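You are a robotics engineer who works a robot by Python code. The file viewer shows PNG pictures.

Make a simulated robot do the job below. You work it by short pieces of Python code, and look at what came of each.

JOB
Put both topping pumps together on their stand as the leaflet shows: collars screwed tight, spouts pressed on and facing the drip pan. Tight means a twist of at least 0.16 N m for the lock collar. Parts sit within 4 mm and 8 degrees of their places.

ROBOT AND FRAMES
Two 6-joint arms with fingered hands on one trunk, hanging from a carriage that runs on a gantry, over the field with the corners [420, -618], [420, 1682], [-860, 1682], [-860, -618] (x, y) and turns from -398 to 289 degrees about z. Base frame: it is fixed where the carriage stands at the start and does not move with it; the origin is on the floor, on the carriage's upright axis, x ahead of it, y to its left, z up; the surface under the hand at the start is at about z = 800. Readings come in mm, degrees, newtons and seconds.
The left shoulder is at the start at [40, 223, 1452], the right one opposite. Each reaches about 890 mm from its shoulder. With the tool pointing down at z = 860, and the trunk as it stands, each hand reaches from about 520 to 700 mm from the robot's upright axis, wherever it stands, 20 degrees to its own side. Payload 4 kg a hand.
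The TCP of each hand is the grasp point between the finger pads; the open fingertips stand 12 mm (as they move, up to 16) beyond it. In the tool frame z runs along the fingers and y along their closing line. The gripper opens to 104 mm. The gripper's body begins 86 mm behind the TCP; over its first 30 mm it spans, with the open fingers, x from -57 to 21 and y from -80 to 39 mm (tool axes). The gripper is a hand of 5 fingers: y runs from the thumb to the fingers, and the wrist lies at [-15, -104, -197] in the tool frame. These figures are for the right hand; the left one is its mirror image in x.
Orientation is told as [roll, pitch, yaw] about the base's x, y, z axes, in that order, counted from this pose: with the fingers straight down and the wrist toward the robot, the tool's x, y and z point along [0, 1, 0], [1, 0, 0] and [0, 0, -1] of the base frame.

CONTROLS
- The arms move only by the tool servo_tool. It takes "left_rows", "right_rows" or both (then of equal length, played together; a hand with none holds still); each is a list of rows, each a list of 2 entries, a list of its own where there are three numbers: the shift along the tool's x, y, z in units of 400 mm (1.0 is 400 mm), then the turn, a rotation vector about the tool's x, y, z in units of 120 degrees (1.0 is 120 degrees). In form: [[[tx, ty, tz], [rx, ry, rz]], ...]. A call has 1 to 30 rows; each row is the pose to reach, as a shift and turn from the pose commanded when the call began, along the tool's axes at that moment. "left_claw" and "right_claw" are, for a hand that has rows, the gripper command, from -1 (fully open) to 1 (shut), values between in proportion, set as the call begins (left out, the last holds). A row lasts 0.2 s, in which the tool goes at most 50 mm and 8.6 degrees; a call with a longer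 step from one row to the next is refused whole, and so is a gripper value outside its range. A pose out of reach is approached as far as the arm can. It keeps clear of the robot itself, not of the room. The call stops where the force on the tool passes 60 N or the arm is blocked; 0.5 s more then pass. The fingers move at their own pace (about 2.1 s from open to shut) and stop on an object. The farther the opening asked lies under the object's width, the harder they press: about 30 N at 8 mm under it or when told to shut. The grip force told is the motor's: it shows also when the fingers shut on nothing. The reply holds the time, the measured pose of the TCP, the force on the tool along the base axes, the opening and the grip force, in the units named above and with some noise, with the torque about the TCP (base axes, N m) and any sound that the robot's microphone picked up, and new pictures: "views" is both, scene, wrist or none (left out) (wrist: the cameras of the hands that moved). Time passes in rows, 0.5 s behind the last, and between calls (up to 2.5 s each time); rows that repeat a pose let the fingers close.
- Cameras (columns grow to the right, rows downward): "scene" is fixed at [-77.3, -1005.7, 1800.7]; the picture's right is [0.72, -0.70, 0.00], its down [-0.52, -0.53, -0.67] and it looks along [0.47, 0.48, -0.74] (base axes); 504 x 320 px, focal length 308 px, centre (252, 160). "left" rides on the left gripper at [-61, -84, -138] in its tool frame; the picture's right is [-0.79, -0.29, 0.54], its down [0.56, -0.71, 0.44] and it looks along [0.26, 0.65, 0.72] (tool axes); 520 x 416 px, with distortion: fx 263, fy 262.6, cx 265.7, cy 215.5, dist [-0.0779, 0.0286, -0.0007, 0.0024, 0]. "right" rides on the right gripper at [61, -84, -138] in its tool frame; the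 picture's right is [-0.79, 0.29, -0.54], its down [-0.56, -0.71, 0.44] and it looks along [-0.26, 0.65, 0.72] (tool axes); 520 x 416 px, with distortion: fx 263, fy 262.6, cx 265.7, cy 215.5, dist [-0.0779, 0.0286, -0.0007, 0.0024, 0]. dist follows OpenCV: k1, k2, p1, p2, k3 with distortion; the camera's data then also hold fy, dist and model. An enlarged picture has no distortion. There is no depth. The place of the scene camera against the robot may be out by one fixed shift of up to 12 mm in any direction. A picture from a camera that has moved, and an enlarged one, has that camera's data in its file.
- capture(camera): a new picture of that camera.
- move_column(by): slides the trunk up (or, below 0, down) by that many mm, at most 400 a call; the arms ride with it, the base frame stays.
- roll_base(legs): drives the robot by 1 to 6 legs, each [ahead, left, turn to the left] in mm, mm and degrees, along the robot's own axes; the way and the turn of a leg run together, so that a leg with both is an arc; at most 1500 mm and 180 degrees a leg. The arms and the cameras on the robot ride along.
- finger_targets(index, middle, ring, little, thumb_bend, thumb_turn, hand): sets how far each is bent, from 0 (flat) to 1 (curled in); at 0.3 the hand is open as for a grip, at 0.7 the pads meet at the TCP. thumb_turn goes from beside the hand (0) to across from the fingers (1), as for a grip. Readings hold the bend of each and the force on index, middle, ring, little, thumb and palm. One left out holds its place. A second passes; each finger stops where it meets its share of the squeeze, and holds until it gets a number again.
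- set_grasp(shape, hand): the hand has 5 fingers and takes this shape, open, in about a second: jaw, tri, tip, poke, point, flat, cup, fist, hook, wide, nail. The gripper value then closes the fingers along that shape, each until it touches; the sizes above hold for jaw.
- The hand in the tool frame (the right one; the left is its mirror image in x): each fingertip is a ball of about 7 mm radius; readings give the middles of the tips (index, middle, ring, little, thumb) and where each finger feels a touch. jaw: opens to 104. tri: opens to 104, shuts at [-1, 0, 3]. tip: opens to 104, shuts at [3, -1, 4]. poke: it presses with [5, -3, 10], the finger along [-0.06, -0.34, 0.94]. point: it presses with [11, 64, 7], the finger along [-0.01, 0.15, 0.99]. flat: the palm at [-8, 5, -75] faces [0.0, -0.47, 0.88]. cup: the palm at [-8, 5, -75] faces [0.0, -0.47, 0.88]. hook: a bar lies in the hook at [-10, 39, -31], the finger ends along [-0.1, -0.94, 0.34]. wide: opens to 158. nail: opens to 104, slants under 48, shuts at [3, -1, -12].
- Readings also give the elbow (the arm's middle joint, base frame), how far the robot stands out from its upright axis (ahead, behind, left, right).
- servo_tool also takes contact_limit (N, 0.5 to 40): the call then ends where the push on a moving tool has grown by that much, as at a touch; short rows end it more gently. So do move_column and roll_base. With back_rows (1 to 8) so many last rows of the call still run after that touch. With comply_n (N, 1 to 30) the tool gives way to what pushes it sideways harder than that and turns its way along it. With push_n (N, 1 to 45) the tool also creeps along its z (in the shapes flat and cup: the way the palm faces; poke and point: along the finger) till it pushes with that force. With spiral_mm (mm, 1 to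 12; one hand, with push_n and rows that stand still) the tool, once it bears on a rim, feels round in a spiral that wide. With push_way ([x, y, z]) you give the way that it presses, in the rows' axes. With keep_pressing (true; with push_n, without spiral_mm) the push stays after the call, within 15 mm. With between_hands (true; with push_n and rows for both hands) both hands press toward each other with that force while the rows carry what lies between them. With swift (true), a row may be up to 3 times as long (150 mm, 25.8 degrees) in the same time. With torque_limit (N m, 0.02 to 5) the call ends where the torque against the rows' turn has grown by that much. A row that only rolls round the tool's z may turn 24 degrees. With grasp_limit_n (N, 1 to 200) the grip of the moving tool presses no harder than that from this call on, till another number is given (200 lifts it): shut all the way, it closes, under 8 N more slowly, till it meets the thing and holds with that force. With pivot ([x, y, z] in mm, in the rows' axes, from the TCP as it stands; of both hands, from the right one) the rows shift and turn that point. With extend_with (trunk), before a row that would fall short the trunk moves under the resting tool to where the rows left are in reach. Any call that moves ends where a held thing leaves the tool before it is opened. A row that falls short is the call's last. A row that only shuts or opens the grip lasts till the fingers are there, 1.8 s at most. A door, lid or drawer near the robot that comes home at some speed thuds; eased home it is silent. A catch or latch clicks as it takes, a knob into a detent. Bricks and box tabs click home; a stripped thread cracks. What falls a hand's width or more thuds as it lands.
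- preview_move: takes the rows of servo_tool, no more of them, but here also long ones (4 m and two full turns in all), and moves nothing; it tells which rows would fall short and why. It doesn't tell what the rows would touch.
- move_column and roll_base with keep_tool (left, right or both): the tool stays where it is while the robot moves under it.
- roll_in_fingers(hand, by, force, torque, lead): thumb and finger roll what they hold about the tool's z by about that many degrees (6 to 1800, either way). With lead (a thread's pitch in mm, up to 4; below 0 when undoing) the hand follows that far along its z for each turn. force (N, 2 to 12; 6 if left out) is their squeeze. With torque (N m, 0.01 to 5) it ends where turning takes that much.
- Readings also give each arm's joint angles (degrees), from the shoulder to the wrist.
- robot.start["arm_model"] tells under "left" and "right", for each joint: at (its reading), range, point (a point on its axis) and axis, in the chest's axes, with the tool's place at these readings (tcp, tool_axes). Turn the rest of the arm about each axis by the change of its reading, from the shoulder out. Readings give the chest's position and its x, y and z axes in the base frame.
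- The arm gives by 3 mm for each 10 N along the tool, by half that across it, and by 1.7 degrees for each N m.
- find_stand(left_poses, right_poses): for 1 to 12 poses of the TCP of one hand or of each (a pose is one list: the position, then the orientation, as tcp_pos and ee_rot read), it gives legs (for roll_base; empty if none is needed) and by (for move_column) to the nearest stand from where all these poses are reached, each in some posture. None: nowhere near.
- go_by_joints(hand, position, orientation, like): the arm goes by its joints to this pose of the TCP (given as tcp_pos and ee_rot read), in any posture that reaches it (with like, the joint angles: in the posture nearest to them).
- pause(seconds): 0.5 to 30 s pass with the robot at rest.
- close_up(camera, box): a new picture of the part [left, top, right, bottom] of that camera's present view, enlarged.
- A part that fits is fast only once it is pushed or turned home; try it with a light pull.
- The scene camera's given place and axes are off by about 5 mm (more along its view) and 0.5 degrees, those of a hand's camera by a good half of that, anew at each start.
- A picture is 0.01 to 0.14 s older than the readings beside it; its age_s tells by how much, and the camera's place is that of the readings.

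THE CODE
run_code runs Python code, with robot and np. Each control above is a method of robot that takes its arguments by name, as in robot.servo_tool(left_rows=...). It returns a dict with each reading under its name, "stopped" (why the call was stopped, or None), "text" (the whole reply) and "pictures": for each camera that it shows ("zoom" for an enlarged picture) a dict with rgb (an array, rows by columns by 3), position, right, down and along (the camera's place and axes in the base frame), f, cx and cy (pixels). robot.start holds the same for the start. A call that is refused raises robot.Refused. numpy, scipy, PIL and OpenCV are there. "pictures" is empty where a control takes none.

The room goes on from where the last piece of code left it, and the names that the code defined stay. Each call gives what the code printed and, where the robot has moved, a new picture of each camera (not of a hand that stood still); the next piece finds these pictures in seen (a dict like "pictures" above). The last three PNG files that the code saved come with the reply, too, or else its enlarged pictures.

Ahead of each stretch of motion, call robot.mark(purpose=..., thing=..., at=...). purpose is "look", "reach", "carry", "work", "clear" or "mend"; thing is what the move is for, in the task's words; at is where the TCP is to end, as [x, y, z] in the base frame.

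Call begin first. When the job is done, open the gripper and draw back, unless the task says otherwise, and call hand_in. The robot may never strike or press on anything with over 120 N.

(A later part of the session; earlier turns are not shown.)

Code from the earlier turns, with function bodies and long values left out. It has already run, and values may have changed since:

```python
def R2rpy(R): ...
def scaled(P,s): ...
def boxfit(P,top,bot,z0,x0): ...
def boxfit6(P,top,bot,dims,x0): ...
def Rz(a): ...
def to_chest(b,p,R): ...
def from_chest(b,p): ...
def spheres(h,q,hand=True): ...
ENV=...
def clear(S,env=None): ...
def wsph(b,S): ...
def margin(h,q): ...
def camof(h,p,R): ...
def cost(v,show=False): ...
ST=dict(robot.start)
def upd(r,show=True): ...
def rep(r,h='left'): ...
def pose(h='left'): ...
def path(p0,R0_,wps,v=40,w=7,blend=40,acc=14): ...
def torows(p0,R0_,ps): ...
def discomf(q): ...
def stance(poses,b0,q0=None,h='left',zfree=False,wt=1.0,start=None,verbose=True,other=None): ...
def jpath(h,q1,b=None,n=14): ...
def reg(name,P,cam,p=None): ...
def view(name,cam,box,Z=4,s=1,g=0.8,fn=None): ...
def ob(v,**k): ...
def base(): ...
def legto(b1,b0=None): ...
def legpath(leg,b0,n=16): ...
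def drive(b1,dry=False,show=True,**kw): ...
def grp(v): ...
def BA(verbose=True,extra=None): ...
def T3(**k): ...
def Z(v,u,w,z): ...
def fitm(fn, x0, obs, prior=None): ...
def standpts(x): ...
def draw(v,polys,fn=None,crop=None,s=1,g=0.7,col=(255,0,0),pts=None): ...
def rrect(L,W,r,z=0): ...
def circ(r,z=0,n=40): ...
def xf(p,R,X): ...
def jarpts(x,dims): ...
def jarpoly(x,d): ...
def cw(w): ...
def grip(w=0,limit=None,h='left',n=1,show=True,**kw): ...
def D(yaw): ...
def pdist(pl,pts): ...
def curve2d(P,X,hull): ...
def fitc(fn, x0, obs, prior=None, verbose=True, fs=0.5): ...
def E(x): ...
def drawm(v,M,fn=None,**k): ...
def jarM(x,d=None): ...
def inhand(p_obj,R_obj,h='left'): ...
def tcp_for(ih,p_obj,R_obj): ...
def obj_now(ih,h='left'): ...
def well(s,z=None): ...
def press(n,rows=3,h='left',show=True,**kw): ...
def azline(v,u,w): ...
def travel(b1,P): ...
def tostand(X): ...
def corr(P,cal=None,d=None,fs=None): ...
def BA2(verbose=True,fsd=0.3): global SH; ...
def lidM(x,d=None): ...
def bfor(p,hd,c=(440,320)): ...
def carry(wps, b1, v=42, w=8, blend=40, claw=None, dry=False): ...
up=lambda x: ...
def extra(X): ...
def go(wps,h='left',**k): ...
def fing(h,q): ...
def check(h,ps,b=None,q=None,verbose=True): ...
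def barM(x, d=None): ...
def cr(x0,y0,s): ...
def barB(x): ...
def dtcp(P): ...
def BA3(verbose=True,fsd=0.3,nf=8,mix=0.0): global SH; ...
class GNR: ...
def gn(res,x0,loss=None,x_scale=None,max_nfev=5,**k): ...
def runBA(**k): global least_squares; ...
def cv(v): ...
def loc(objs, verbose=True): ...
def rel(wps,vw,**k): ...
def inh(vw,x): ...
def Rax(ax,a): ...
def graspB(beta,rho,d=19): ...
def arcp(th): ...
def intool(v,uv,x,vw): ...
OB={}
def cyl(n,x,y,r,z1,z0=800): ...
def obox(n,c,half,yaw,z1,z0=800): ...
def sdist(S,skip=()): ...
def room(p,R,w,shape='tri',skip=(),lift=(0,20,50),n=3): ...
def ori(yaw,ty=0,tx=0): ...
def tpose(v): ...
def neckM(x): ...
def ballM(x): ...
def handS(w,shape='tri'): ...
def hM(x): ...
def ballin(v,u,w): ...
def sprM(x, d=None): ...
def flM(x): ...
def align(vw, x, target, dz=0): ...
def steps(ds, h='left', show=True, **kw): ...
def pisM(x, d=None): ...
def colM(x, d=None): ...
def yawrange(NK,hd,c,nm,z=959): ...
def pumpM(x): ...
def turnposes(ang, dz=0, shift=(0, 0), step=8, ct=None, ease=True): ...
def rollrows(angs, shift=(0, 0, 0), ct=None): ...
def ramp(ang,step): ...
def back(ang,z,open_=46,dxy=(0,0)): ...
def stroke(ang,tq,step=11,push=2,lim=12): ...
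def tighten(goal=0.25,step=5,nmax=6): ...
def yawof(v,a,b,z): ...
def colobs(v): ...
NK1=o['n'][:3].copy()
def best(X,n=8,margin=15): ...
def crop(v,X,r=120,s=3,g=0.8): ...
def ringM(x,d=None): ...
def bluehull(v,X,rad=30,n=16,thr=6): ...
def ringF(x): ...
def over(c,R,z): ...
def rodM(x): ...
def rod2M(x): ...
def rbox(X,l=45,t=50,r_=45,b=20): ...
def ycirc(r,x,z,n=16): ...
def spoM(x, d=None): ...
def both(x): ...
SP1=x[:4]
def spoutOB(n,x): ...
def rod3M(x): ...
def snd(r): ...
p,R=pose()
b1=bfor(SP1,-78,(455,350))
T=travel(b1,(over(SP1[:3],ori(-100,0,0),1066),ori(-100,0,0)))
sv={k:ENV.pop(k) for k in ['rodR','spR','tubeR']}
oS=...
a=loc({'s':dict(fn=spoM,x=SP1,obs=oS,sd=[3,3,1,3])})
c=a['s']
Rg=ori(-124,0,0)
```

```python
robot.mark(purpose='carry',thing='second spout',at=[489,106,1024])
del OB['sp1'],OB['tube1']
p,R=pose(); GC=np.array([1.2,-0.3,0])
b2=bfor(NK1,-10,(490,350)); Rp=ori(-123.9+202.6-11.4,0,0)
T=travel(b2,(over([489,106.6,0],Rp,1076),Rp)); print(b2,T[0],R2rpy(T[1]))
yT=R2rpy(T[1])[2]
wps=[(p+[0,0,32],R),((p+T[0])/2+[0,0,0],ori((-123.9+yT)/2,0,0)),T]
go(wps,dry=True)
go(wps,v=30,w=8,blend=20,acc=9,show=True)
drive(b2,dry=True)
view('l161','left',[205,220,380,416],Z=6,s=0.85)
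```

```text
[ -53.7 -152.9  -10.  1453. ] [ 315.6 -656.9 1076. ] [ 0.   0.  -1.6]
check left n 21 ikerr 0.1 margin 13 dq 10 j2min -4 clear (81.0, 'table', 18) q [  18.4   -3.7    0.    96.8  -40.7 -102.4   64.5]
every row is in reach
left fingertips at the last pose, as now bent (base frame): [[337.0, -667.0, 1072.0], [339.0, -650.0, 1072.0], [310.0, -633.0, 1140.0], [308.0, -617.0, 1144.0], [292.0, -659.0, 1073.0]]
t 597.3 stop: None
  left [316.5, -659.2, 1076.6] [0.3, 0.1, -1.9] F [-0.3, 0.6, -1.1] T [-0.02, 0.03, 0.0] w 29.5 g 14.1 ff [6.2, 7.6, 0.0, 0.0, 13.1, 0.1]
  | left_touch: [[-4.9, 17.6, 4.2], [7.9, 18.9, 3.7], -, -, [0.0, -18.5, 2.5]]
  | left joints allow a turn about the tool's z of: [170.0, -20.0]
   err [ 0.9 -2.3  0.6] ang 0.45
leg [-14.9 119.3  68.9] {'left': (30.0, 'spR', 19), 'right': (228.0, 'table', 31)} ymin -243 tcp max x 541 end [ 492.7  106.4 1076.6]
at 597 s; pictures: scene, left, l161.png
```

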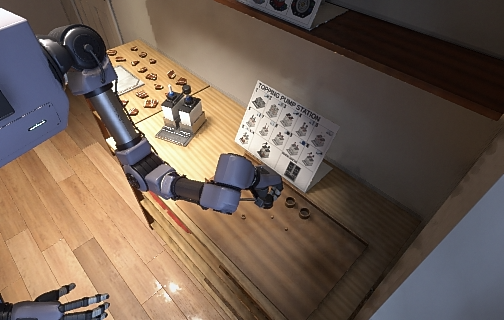

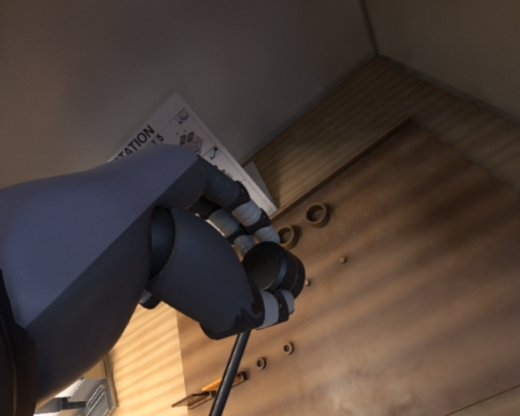

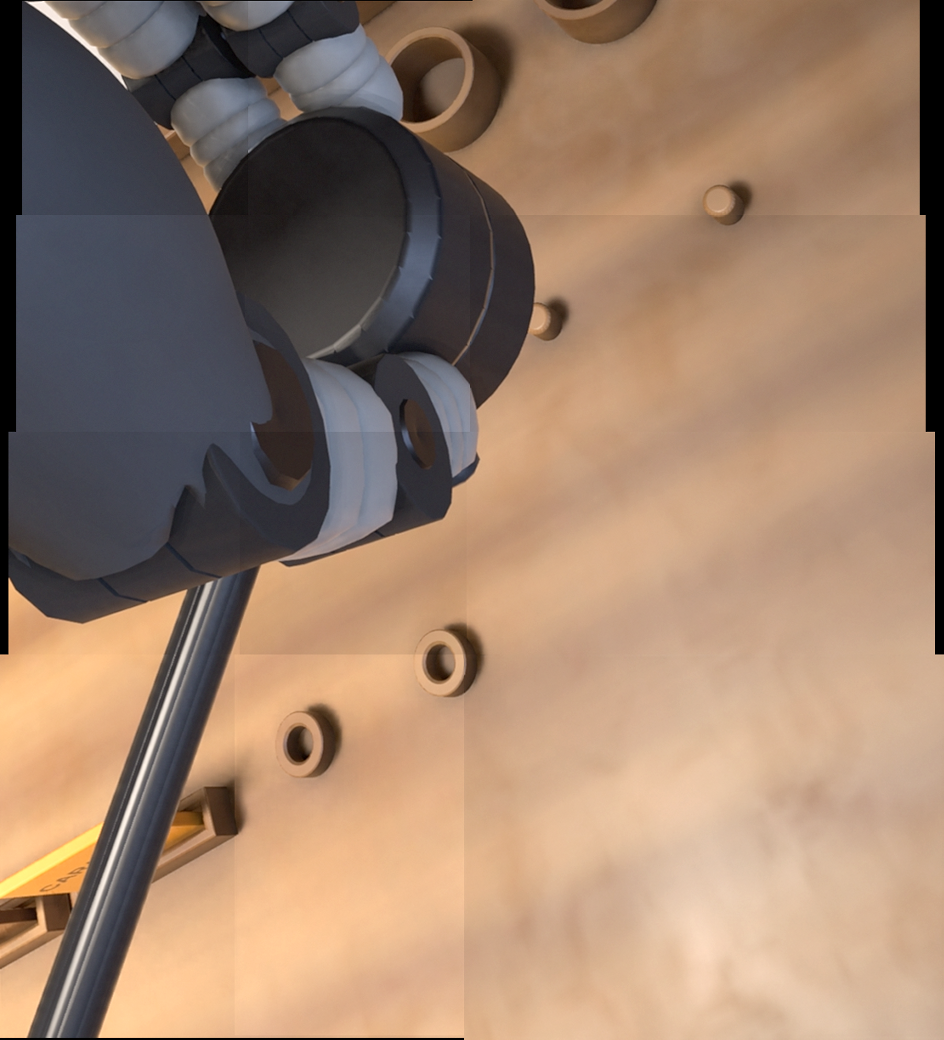

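```python
drive(b2,show=False); rep(ST); print(base())
r=go([(over([488.6,107,0],Rp,1053),Rp)],v=20)
view('l162','left',[205,220,380,416],Z=6,s=0.95)
view('r162','right',rbox((489,106,1020),50,40,50,35),Z=6,s=1.7)
```

```text
leg [-14.9 119.3  68.9] {'left': (30.0, 'spR', 19), 'right': (228.0, 'table', 31)} ymin -243 tcp max x 541 end [ 492.7  106.4 1076.6]
t 600.7 stop: None
  left [492.8, 105.7, 1076.1] [0.3, 0.1, 67.3] F [-0.4, -0.4, 0.3] T [0.02, 0.0, 0.02] w 29.8 g 10.1 ff [5.2, 5.3, 0.0, 0.0, 9.2, 0.0]
  | left_touch: [[-4.4, 18.9, 3.4], [8.2, 17.8, 3.3], -, -, [0.3, -17.2, 2.9]]
[ -54.7 -153.   -10.  1453. ]
t 601.8 stop: None
  left [490.7, 107.0, 1052.5] [0.2, -0.1, 67.4] F [0.2, 0.0, -0.1] T [-0.02, -0.01, -0.02] w 29.8 g 9.9 ff [5.2, 5.2, 0.1, 0.1, 9.2, 0.0]
  | left_touch: [[-5.2, 17.3, 3.5], [7.8, 17.9, 4.0], -, -, [0.4, -18.3, 2.7]]
  | left joints allow a turn about the tool's z of: [170.0, -30.0]
   err [ 0.9  0.2 -0.5] ang 0.25
[143.5 171.9]
at 602 s; pictures: scene, right, left, l162.png, r162.png
```

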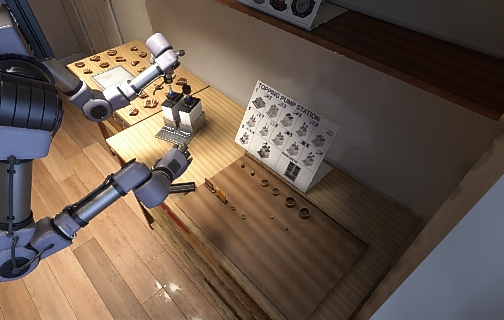

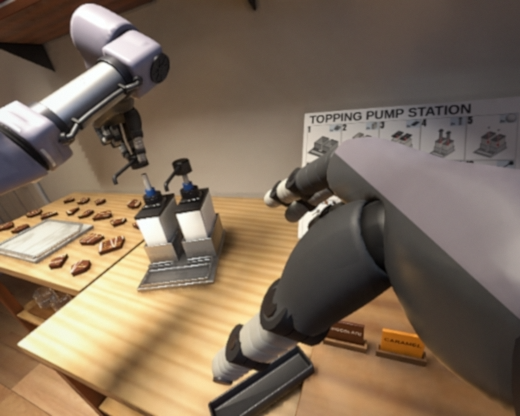

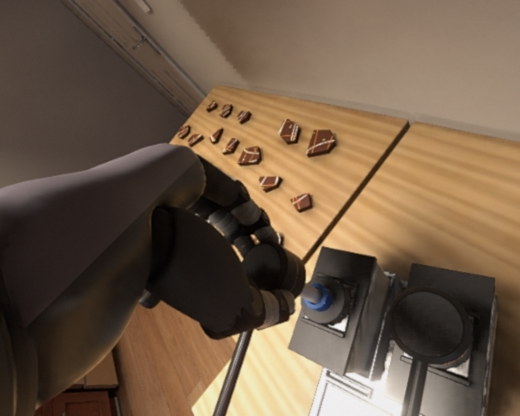

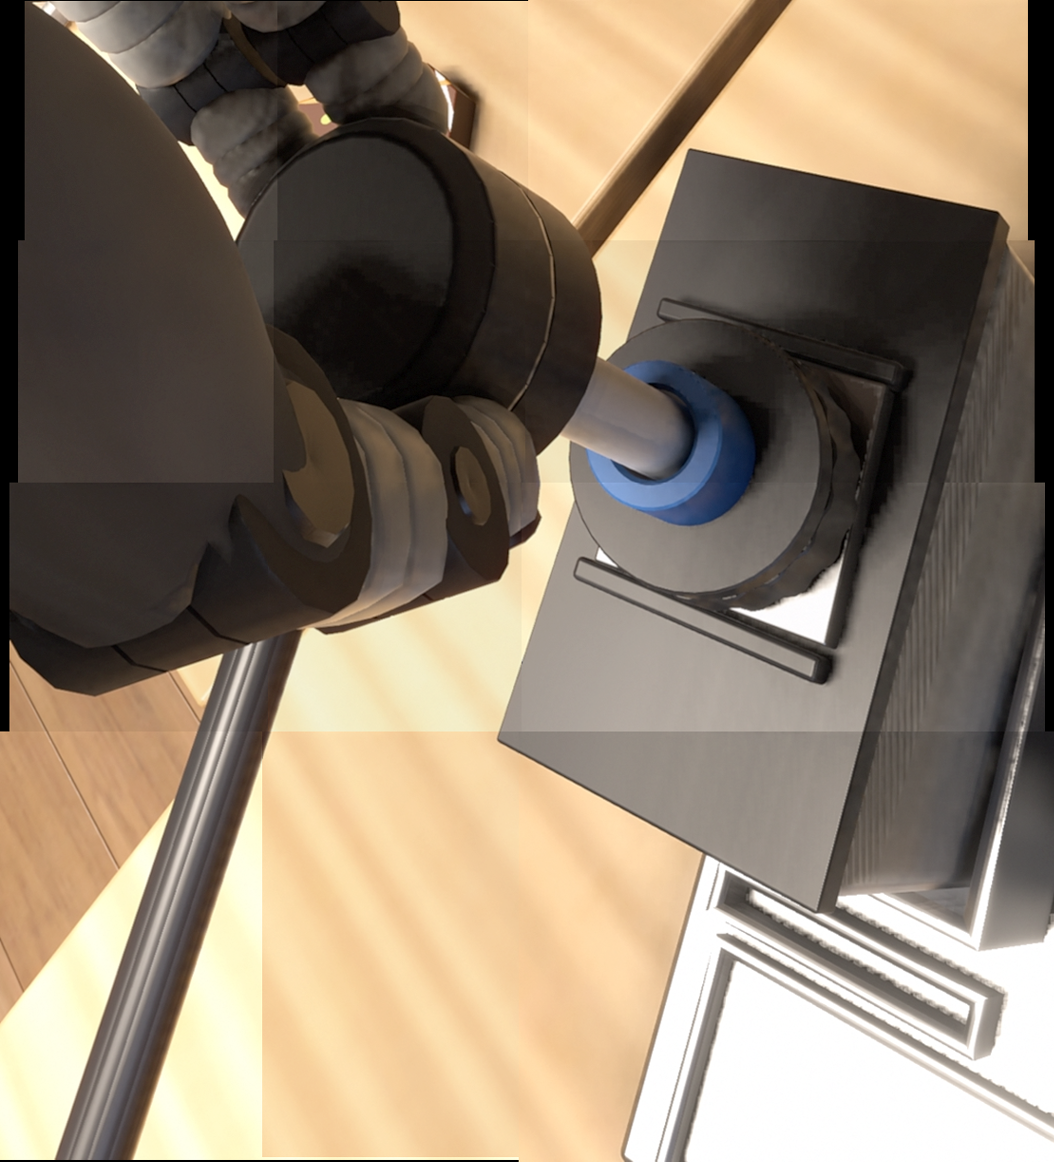

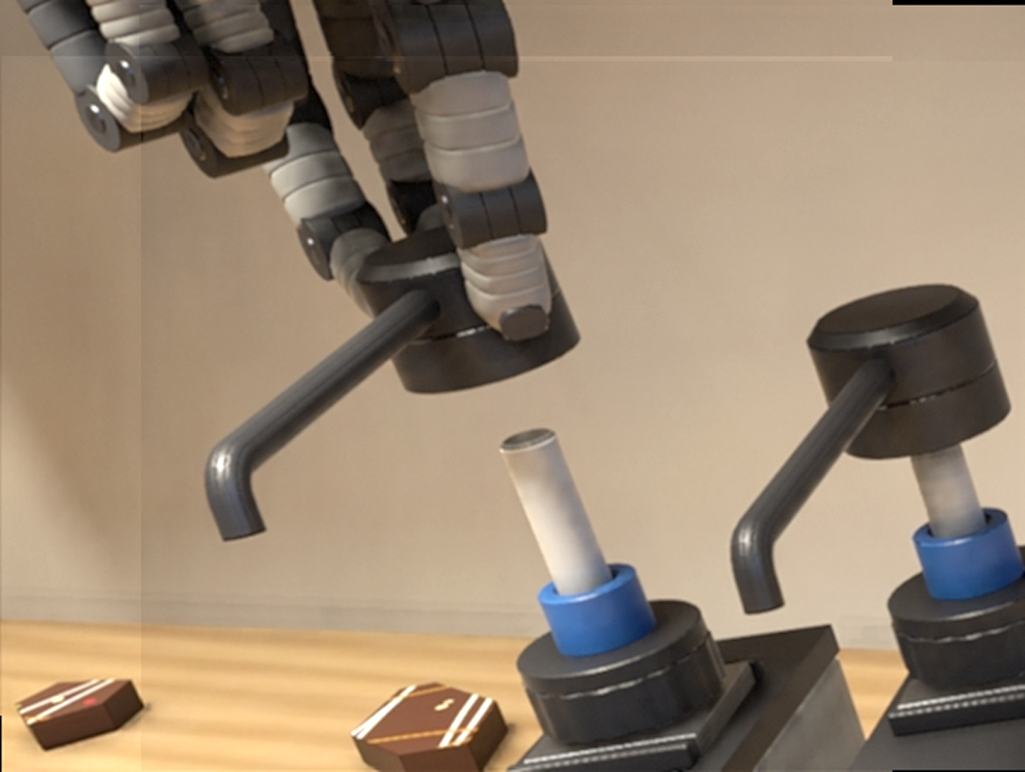

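```python
p,R=pose(); c0=p+R@[1.2,-0.3,-7.5]
oS=[('l162','H',[(385,117),(430,126),(470,150),(530,188),(575,228),(597,275),(601,325),(591,385),(565,428),(540,453),(335,127),(290,160),(245,222)]),('l162','top',[(375,135),(420,150),(448,200),(452,260),(436,325),(320,152)]),('l162','Ht',[(224,653),(145,890),(60,1150),(297,640),(220,890),(136,1150)]),
('r162','H',[(562,295),(579,338),(555,360),(500,382),(435,393),(405,388),(393,362),(357,275),(385,248),(430,230)]),('r162','Ht',[(395,303),(310,372),(240,428),(415,337),(335,405),(270,459)]),('r162','Ptip',[(243,533)])]
oR=[('l162','Hr',[(600,357),(665,394),(563,436),(630,468)]),('r162','Hr',[(500,450),(526,520),(555,592),(555,435),(582,503),(610,572),(528,430)]),('r162','Pt',[(528,439)]),
 ('l162','ctop',[(700,319),(655,327),(612,357),(570,455),(580,520),(620,572),(690,594),(750,575),(805,515),(821,445),(805,378),(765,336)]),
 ('r162','ctop',[(517,668),(535,642),(675,601),(700,609)]),('r162','Hc',[(535,715),(555,741),(610,741),(680,716),(723,678),(712,637)])]
hb=bluehull('r162',(489,106,972),thr=25,n=16,rad=17); hb=[q for q in hb if q[1]>598]
hb2=[q for q in bluehull('l162',(489,106,972),thr=25,n=20,rad=17) if q[0]>640]
oR+=[('r162','Hb',hb),('l162','Hb',hb2)]
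a=loc({'s':dict(fn=spoM,x=np.r_[c0,202.5,0,0],obs=oS),'rod':dict(fn=rod3M,x=[489,106.6,965.4,0,0,49.8,0,0],obs=oR,sd=[5,5,1,1.5,1.5,0.6,1,1])})
M={**{k+'1':v for k,v in spoM(a['s']).items()},**rod3M(a['rod'])}
drawm('l162',M,'a.png',crop=[150,80,950,700],s=1.3,g=0.55); drawm('r162',M,'b.png',crop=[180,190,800,772],s=1.6)
sb=a['s'][:3]-E(np.r_[a['s'][4:6],0])[:,2]*27.5; rt=a['rod'][:3]+a['rod'][3:6]; print(sb,rt,rt-sb)
print(yawof('l162',(818,910),(499,740),940))
view('r162c','right',[315,305,440,380],Z=6,s=1.3)
```

```text
big res s r162 Ptip [1.9 1.2]
   big res rod r162 Hc [ 0.3 -0.5 -1.  -0.4  0.4  0. ]
   big res rod l162 Hb [-0.3 -0.2 -0.   0.1  0.2  0.2 -0.1  0.1  0.3  1.5  1.8  0.5]
s [488.85, 108.29, 1060.36, 203.75, -0.71, -1.3] sd [0.67, 0.77, 0.62, 0.25, 0.45, 0.28]
rod [489.36, 106.13, 965.69, -0.4, 0.66, 49.54, -0.62, 0.22] sd [0.7, 0.77, 0.63, 0.24, 0.36, 0.32, 0.19, 0.19]
[ 489.5  107.9 1032.9] [ 489.   106.8 1015.2] [ -0.5  -1.2 -17.6]
(22.3, array([438.8,  86.5, 940. ]), 57.3)
at 602 s; pictures: a.png, b.png, r162c.png
```

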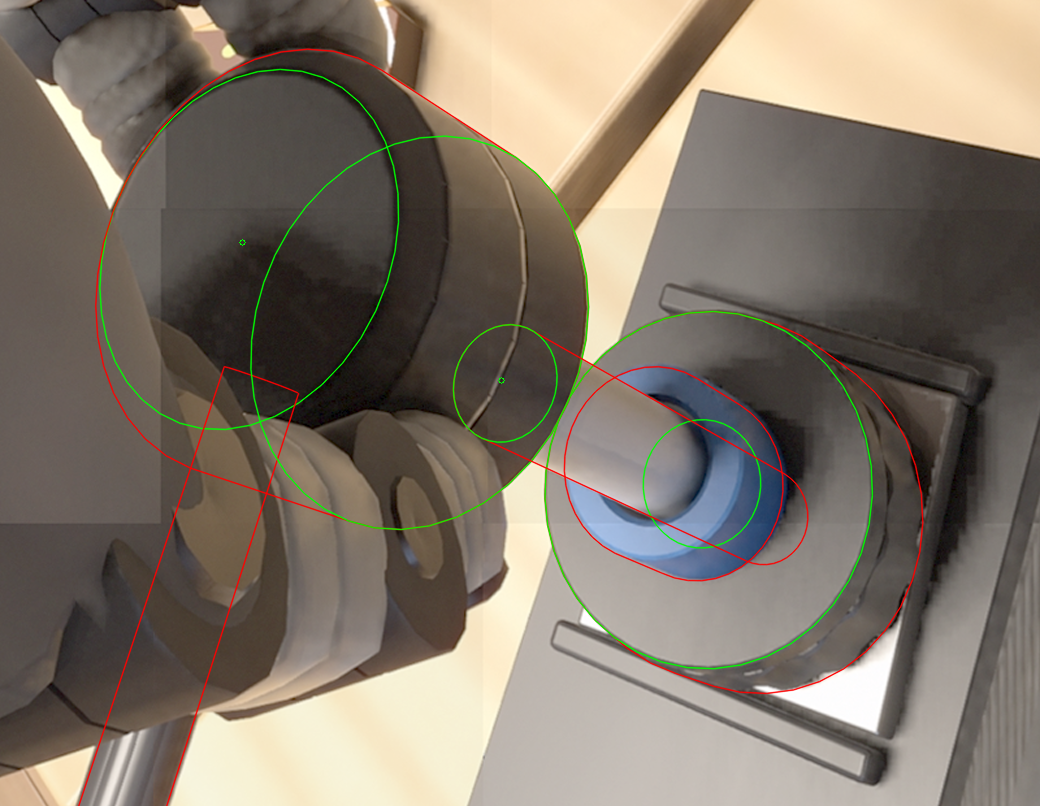

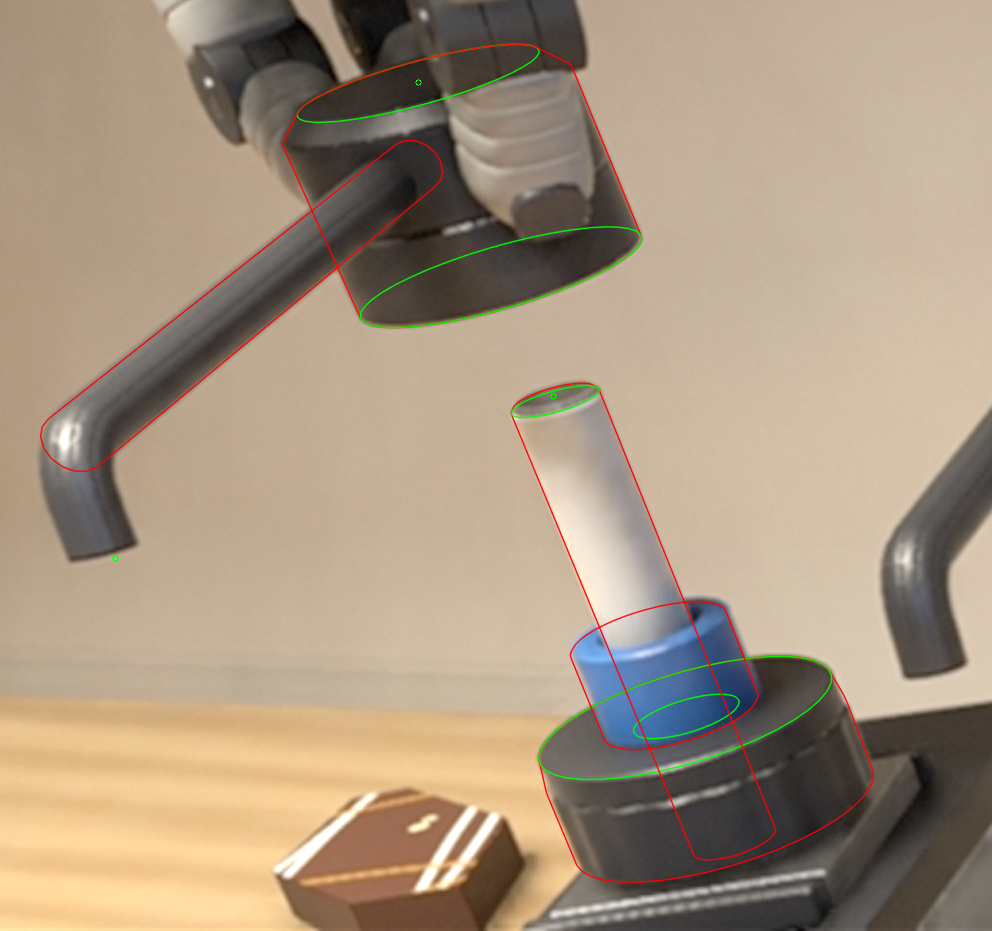

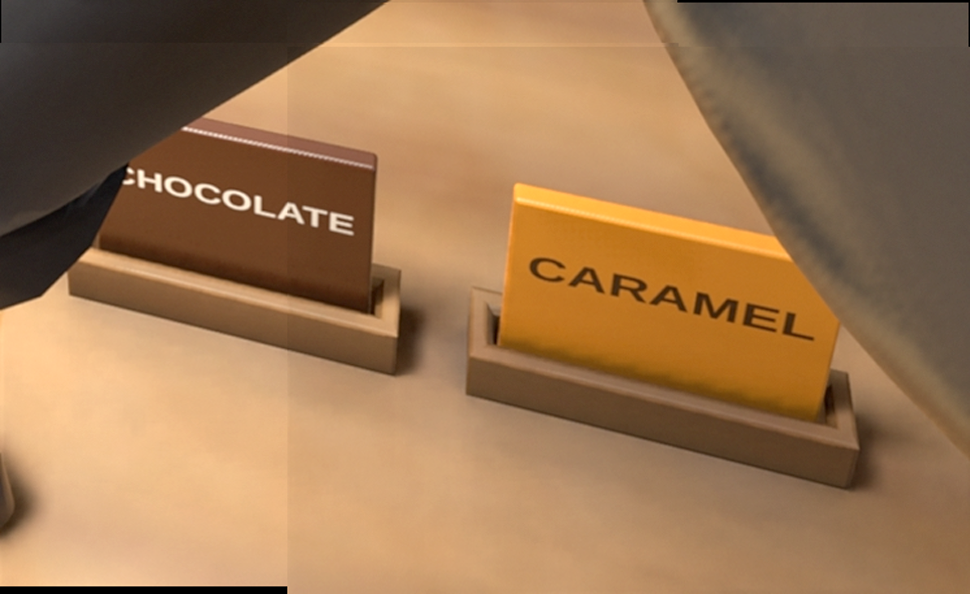

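```python
d=np.array([-0.5,-1.2,0]); p,R=pose(); z00=p[2]
ps=[(p+d*min(1,z/8)+[0,0,-z],Rz(-0.7*min(1,z/8))@R) for z in [4,8,12,15,17.5,20,22.5,25,27.5]]
r=upd(robot.servo_tool(left_rows=torows(p,R,ps),contact_limit=2.0)); print(z00-pose()[0][2])
view('r163','right',rbox((489,106,1020),50,40,50,35),Z=6,s=1.7)
```

```text
t 604.0 stop: stopped in row 8 (left hand): the force on the tool changed by as much as was asked; the commanded pose now lies on the row's line, as far along as the tool got
  left [489.5, 106.3, 1034.0] [0.3, -0.1, 66.9] F [-0.4, 0.5, -2.1] T [0.0, -0.01, 0.05] w 29.3 g 10.1 ff [5.4, 5.5, 0.0, 0.0, 9.5, 0.1]
  | left_touch: [[-5.1, 18.2, 3.9], [8.1, 18.5, 3.9], -, -, [1.0, -18.7, 2.8]]
  | left joints allow a turn about the tool's z of: [170.0, -30.0]
  | stopped in row 8 (left hand): the force on the tool changed by as much as was asked; the commanded pose now lies on the row's line, as far along as the tool got
18.5
[143.5 171.9]
at 604 s; pictures: scene, left, r163.png
```

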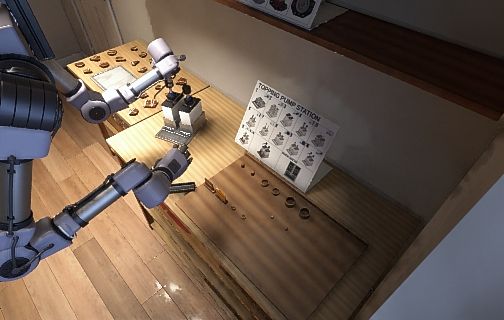

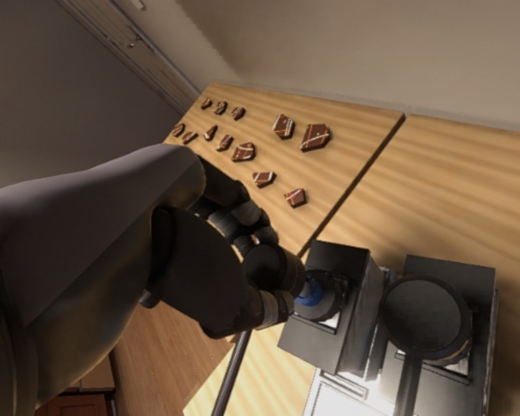

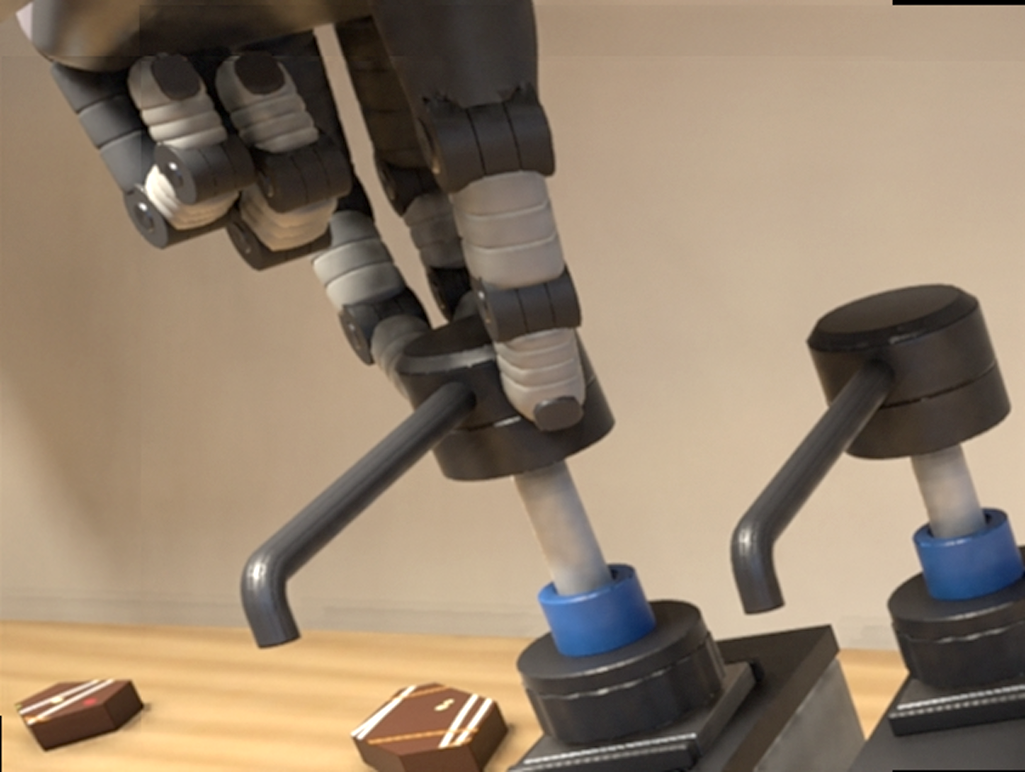

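```python
view('l163','left',[205,220,380,416],Z=6,s=0.95)
oS=[('r163','H',[(598,388),(613,422),(590,445),(535,468),(470,480),(445,476),(432,450),(398,360),(425,335)]),('r163','Ht',[(437,391),(350,468),(275,535),(455,426),(372,502),(305,563)])]
oR=[('r163','Hr',[(513,476),(535,538),(555,592),(566,462),(588,517),(610,572)]),('r163','ctop',[(517,668),(535,642),(675,601),(700,609)]),('r163','Hc',[(535,715),(555,741),(610,741),(680,716),(723,678),(712,637)])]
x0=a['s'].copy(); x0[:3]+=[-0.7,-1.1,-19.5]
oS+=[('l163','H',[(385,117),(430,126),(470,150),(530,188),(575,228),(597,275),(601,325),(591,385),(565,428),(540,453),(335,127),(290,160),(245,222)]),('l163','Ht',[(224,653),(145,890),(60,1150),(297,640),(220,890),(136,1150)])]
a2=loc({'s':dict(fn=spoM,x=x0,obs=oS),'rod':dict(fn=rod2M,x=a['rod'][:6],obs=oR,sd=[.3,.3,.3,.6,.6,.2])})
M={**{k+'1':v for k,v in spoM(a2['s']).items()},**rod2M(a2['rod'])}
drawm('l163',M,'a.png',crop=[150,80,950,700],s=1.3,g=0.55); drawm('r163',M,'b.png',crop=[220,290,800,772],s=1.6)
sb=a2['s'][:3]-E(np.r_[a2['s'][4:6],0])[:,2]*27.5; rt=a2['rod'][:3]+a2['rod'][3:6]; print(sb,rt,rt-sb)
```

```text
s [488.24, 107.22, 1041.08, 203.44, -1.35, -1.48] sd [0.62, 0.78, 0.44, 0.43, 0.94, 0.49]
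rod [489.39, 106.09, 965.68, -0.35, 0.61, 49.54] sd [0.29, 0.29, 0.28, 0.44, 0.49, 0.2]
[ 488.9  106.6 1013.6] [ 489.   106.7 1015.2] [0.1 0.1 1.6]
at 604 s; pictures: l163.png, a.png, b.png
```

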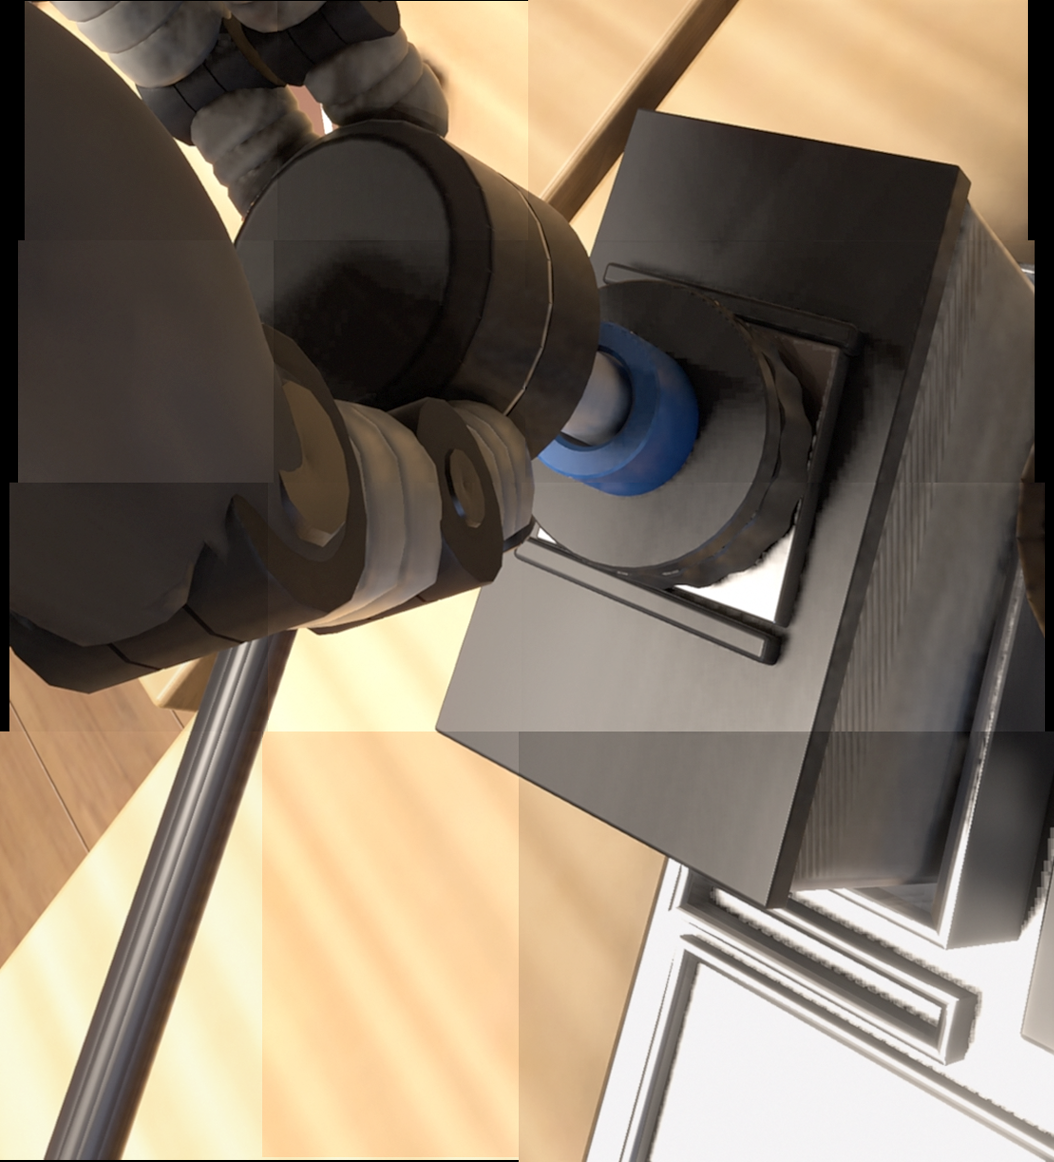

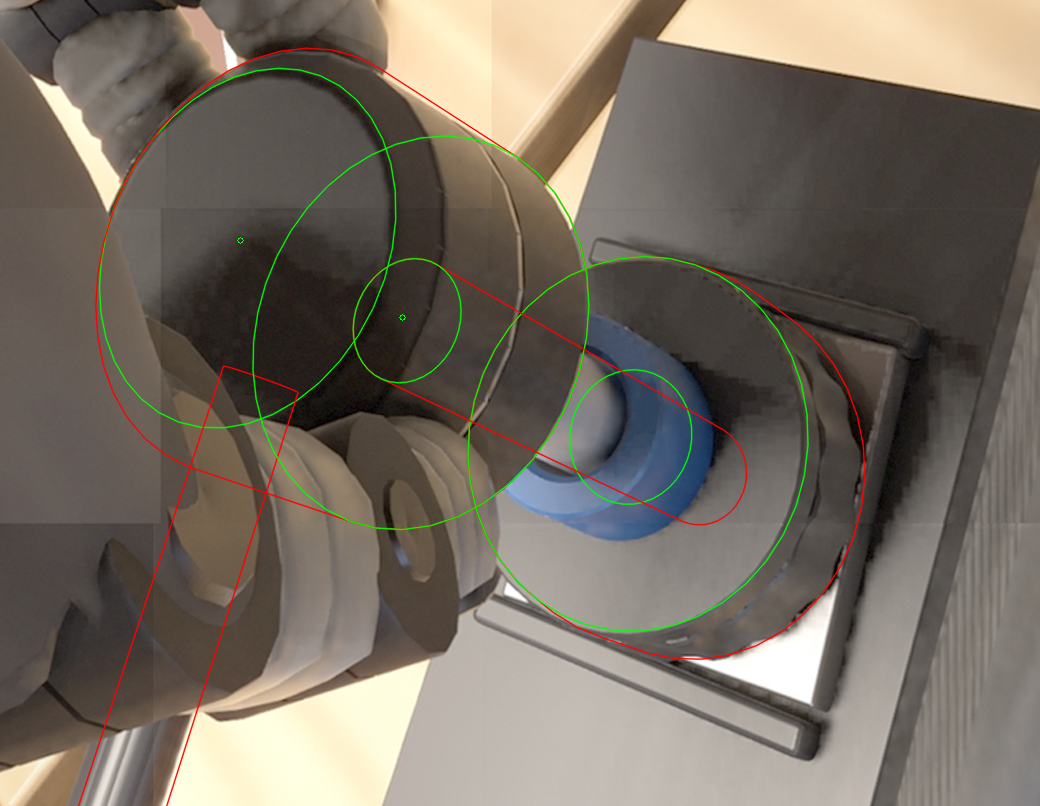

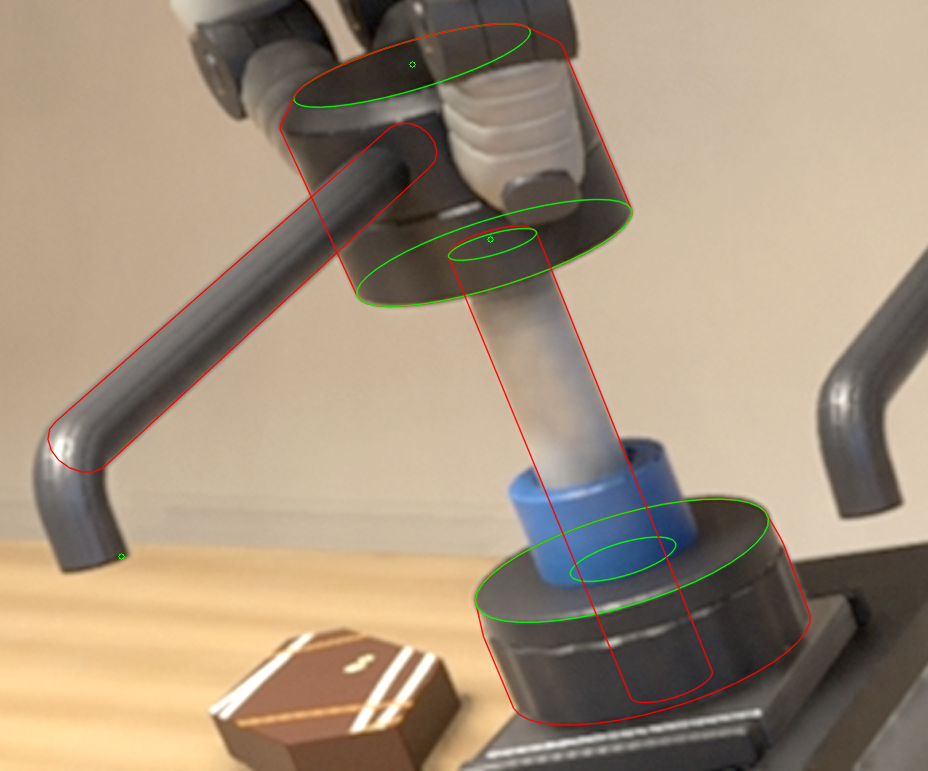

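```python
robot.mark(purpose='work',thing='second spout',at=[489,106,1023])
z0=pose()[0][2]
r=steps([[0,0,0],[0,0,-1.5],[0,0,-4],[0,0,-7],[0,0,-10],[0,0,-13],[0,0,-15.5],[0,0,-17.5],[0,0,-19],[0,0,-19]],contact_limit=20,left_claw=1.0,grasp_limit_n=25); print(z0-pose()[0][2],snd(r))
view('r164','right',rbox((489,106,1020),50,40,50,35),Z=6,s=1.7)
```

```text
t 606.2 stop: None
  left [491.5, 105.9, 1022.0] [-0.3, -0.5, 66.5] F [-0.3, -2.1, 17.4] T [-0.05, 0.06, 0.02] w 27.5 g 24.8 ff [13.1, 14.5, 0.0, 0.0, 27.4, 0.1]
  | left_touch: [[-4.2, 17.4, 3.1], [7.7, 17.9, 3.1], -, -, [0.9, -18.7, 3.5]]
  | left joints allow a turn about the tool's z of: [180.0, -40.0]
  | heard: snap
12.0 ['heard: snap']
[143.4 171.6]
at 606 s; pictures: scene, left, r164.png
```

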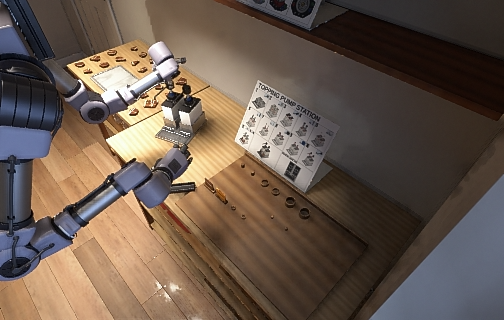

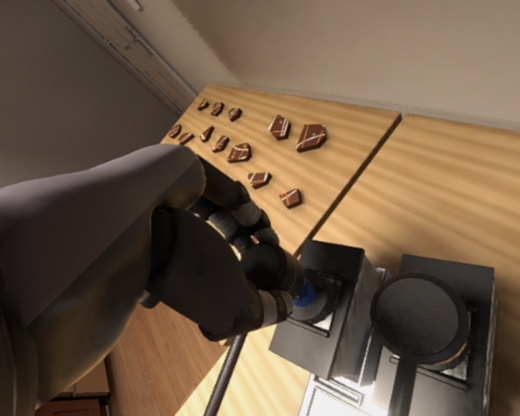

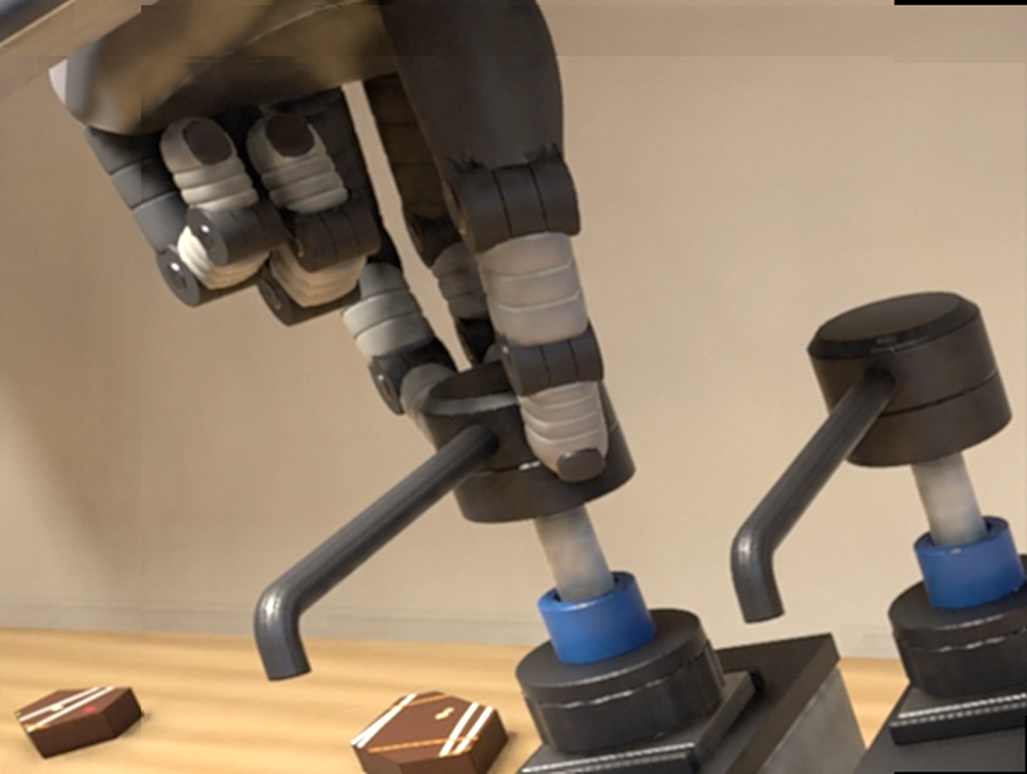

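```python
r=steps([[0,0,2.5],[0,0,5],[0,0,7],[0,0,8]],grasp_limit_n=14,left_claw=1.0); print(z0-pose()[0][2],snd(r))
view('l165','left',[205,220,380,416],Z=6,s=0.95)
view('r165','right',rbox((489,106,1020),45,35,60,35),Z=6,s=1.7)
```

```text
t 607.5 stop: None
  left [490.2, 105.8, 1022.9] [0.0, -0.3, 66.5] F [-0.1, 0.5, 3.8] T [-0.01, 0.03, -0.02] w 28.6 g 14.1 ff [8.2, 8.6, 0.1, 0.0, 14.8, 0.1]
  | left_touch: [[-4.6, 16.3, 3.2], [8.0, 18.0, 4.5], -, -, [-1.6, -17.9, 3.0]]
  | left joints allow a turn about the tool's z of: [180.0, -40.0]
11.100000000000023 []
[143.8 171.1]
at 607 s; pictures: scene, l165.png, r165.png
```

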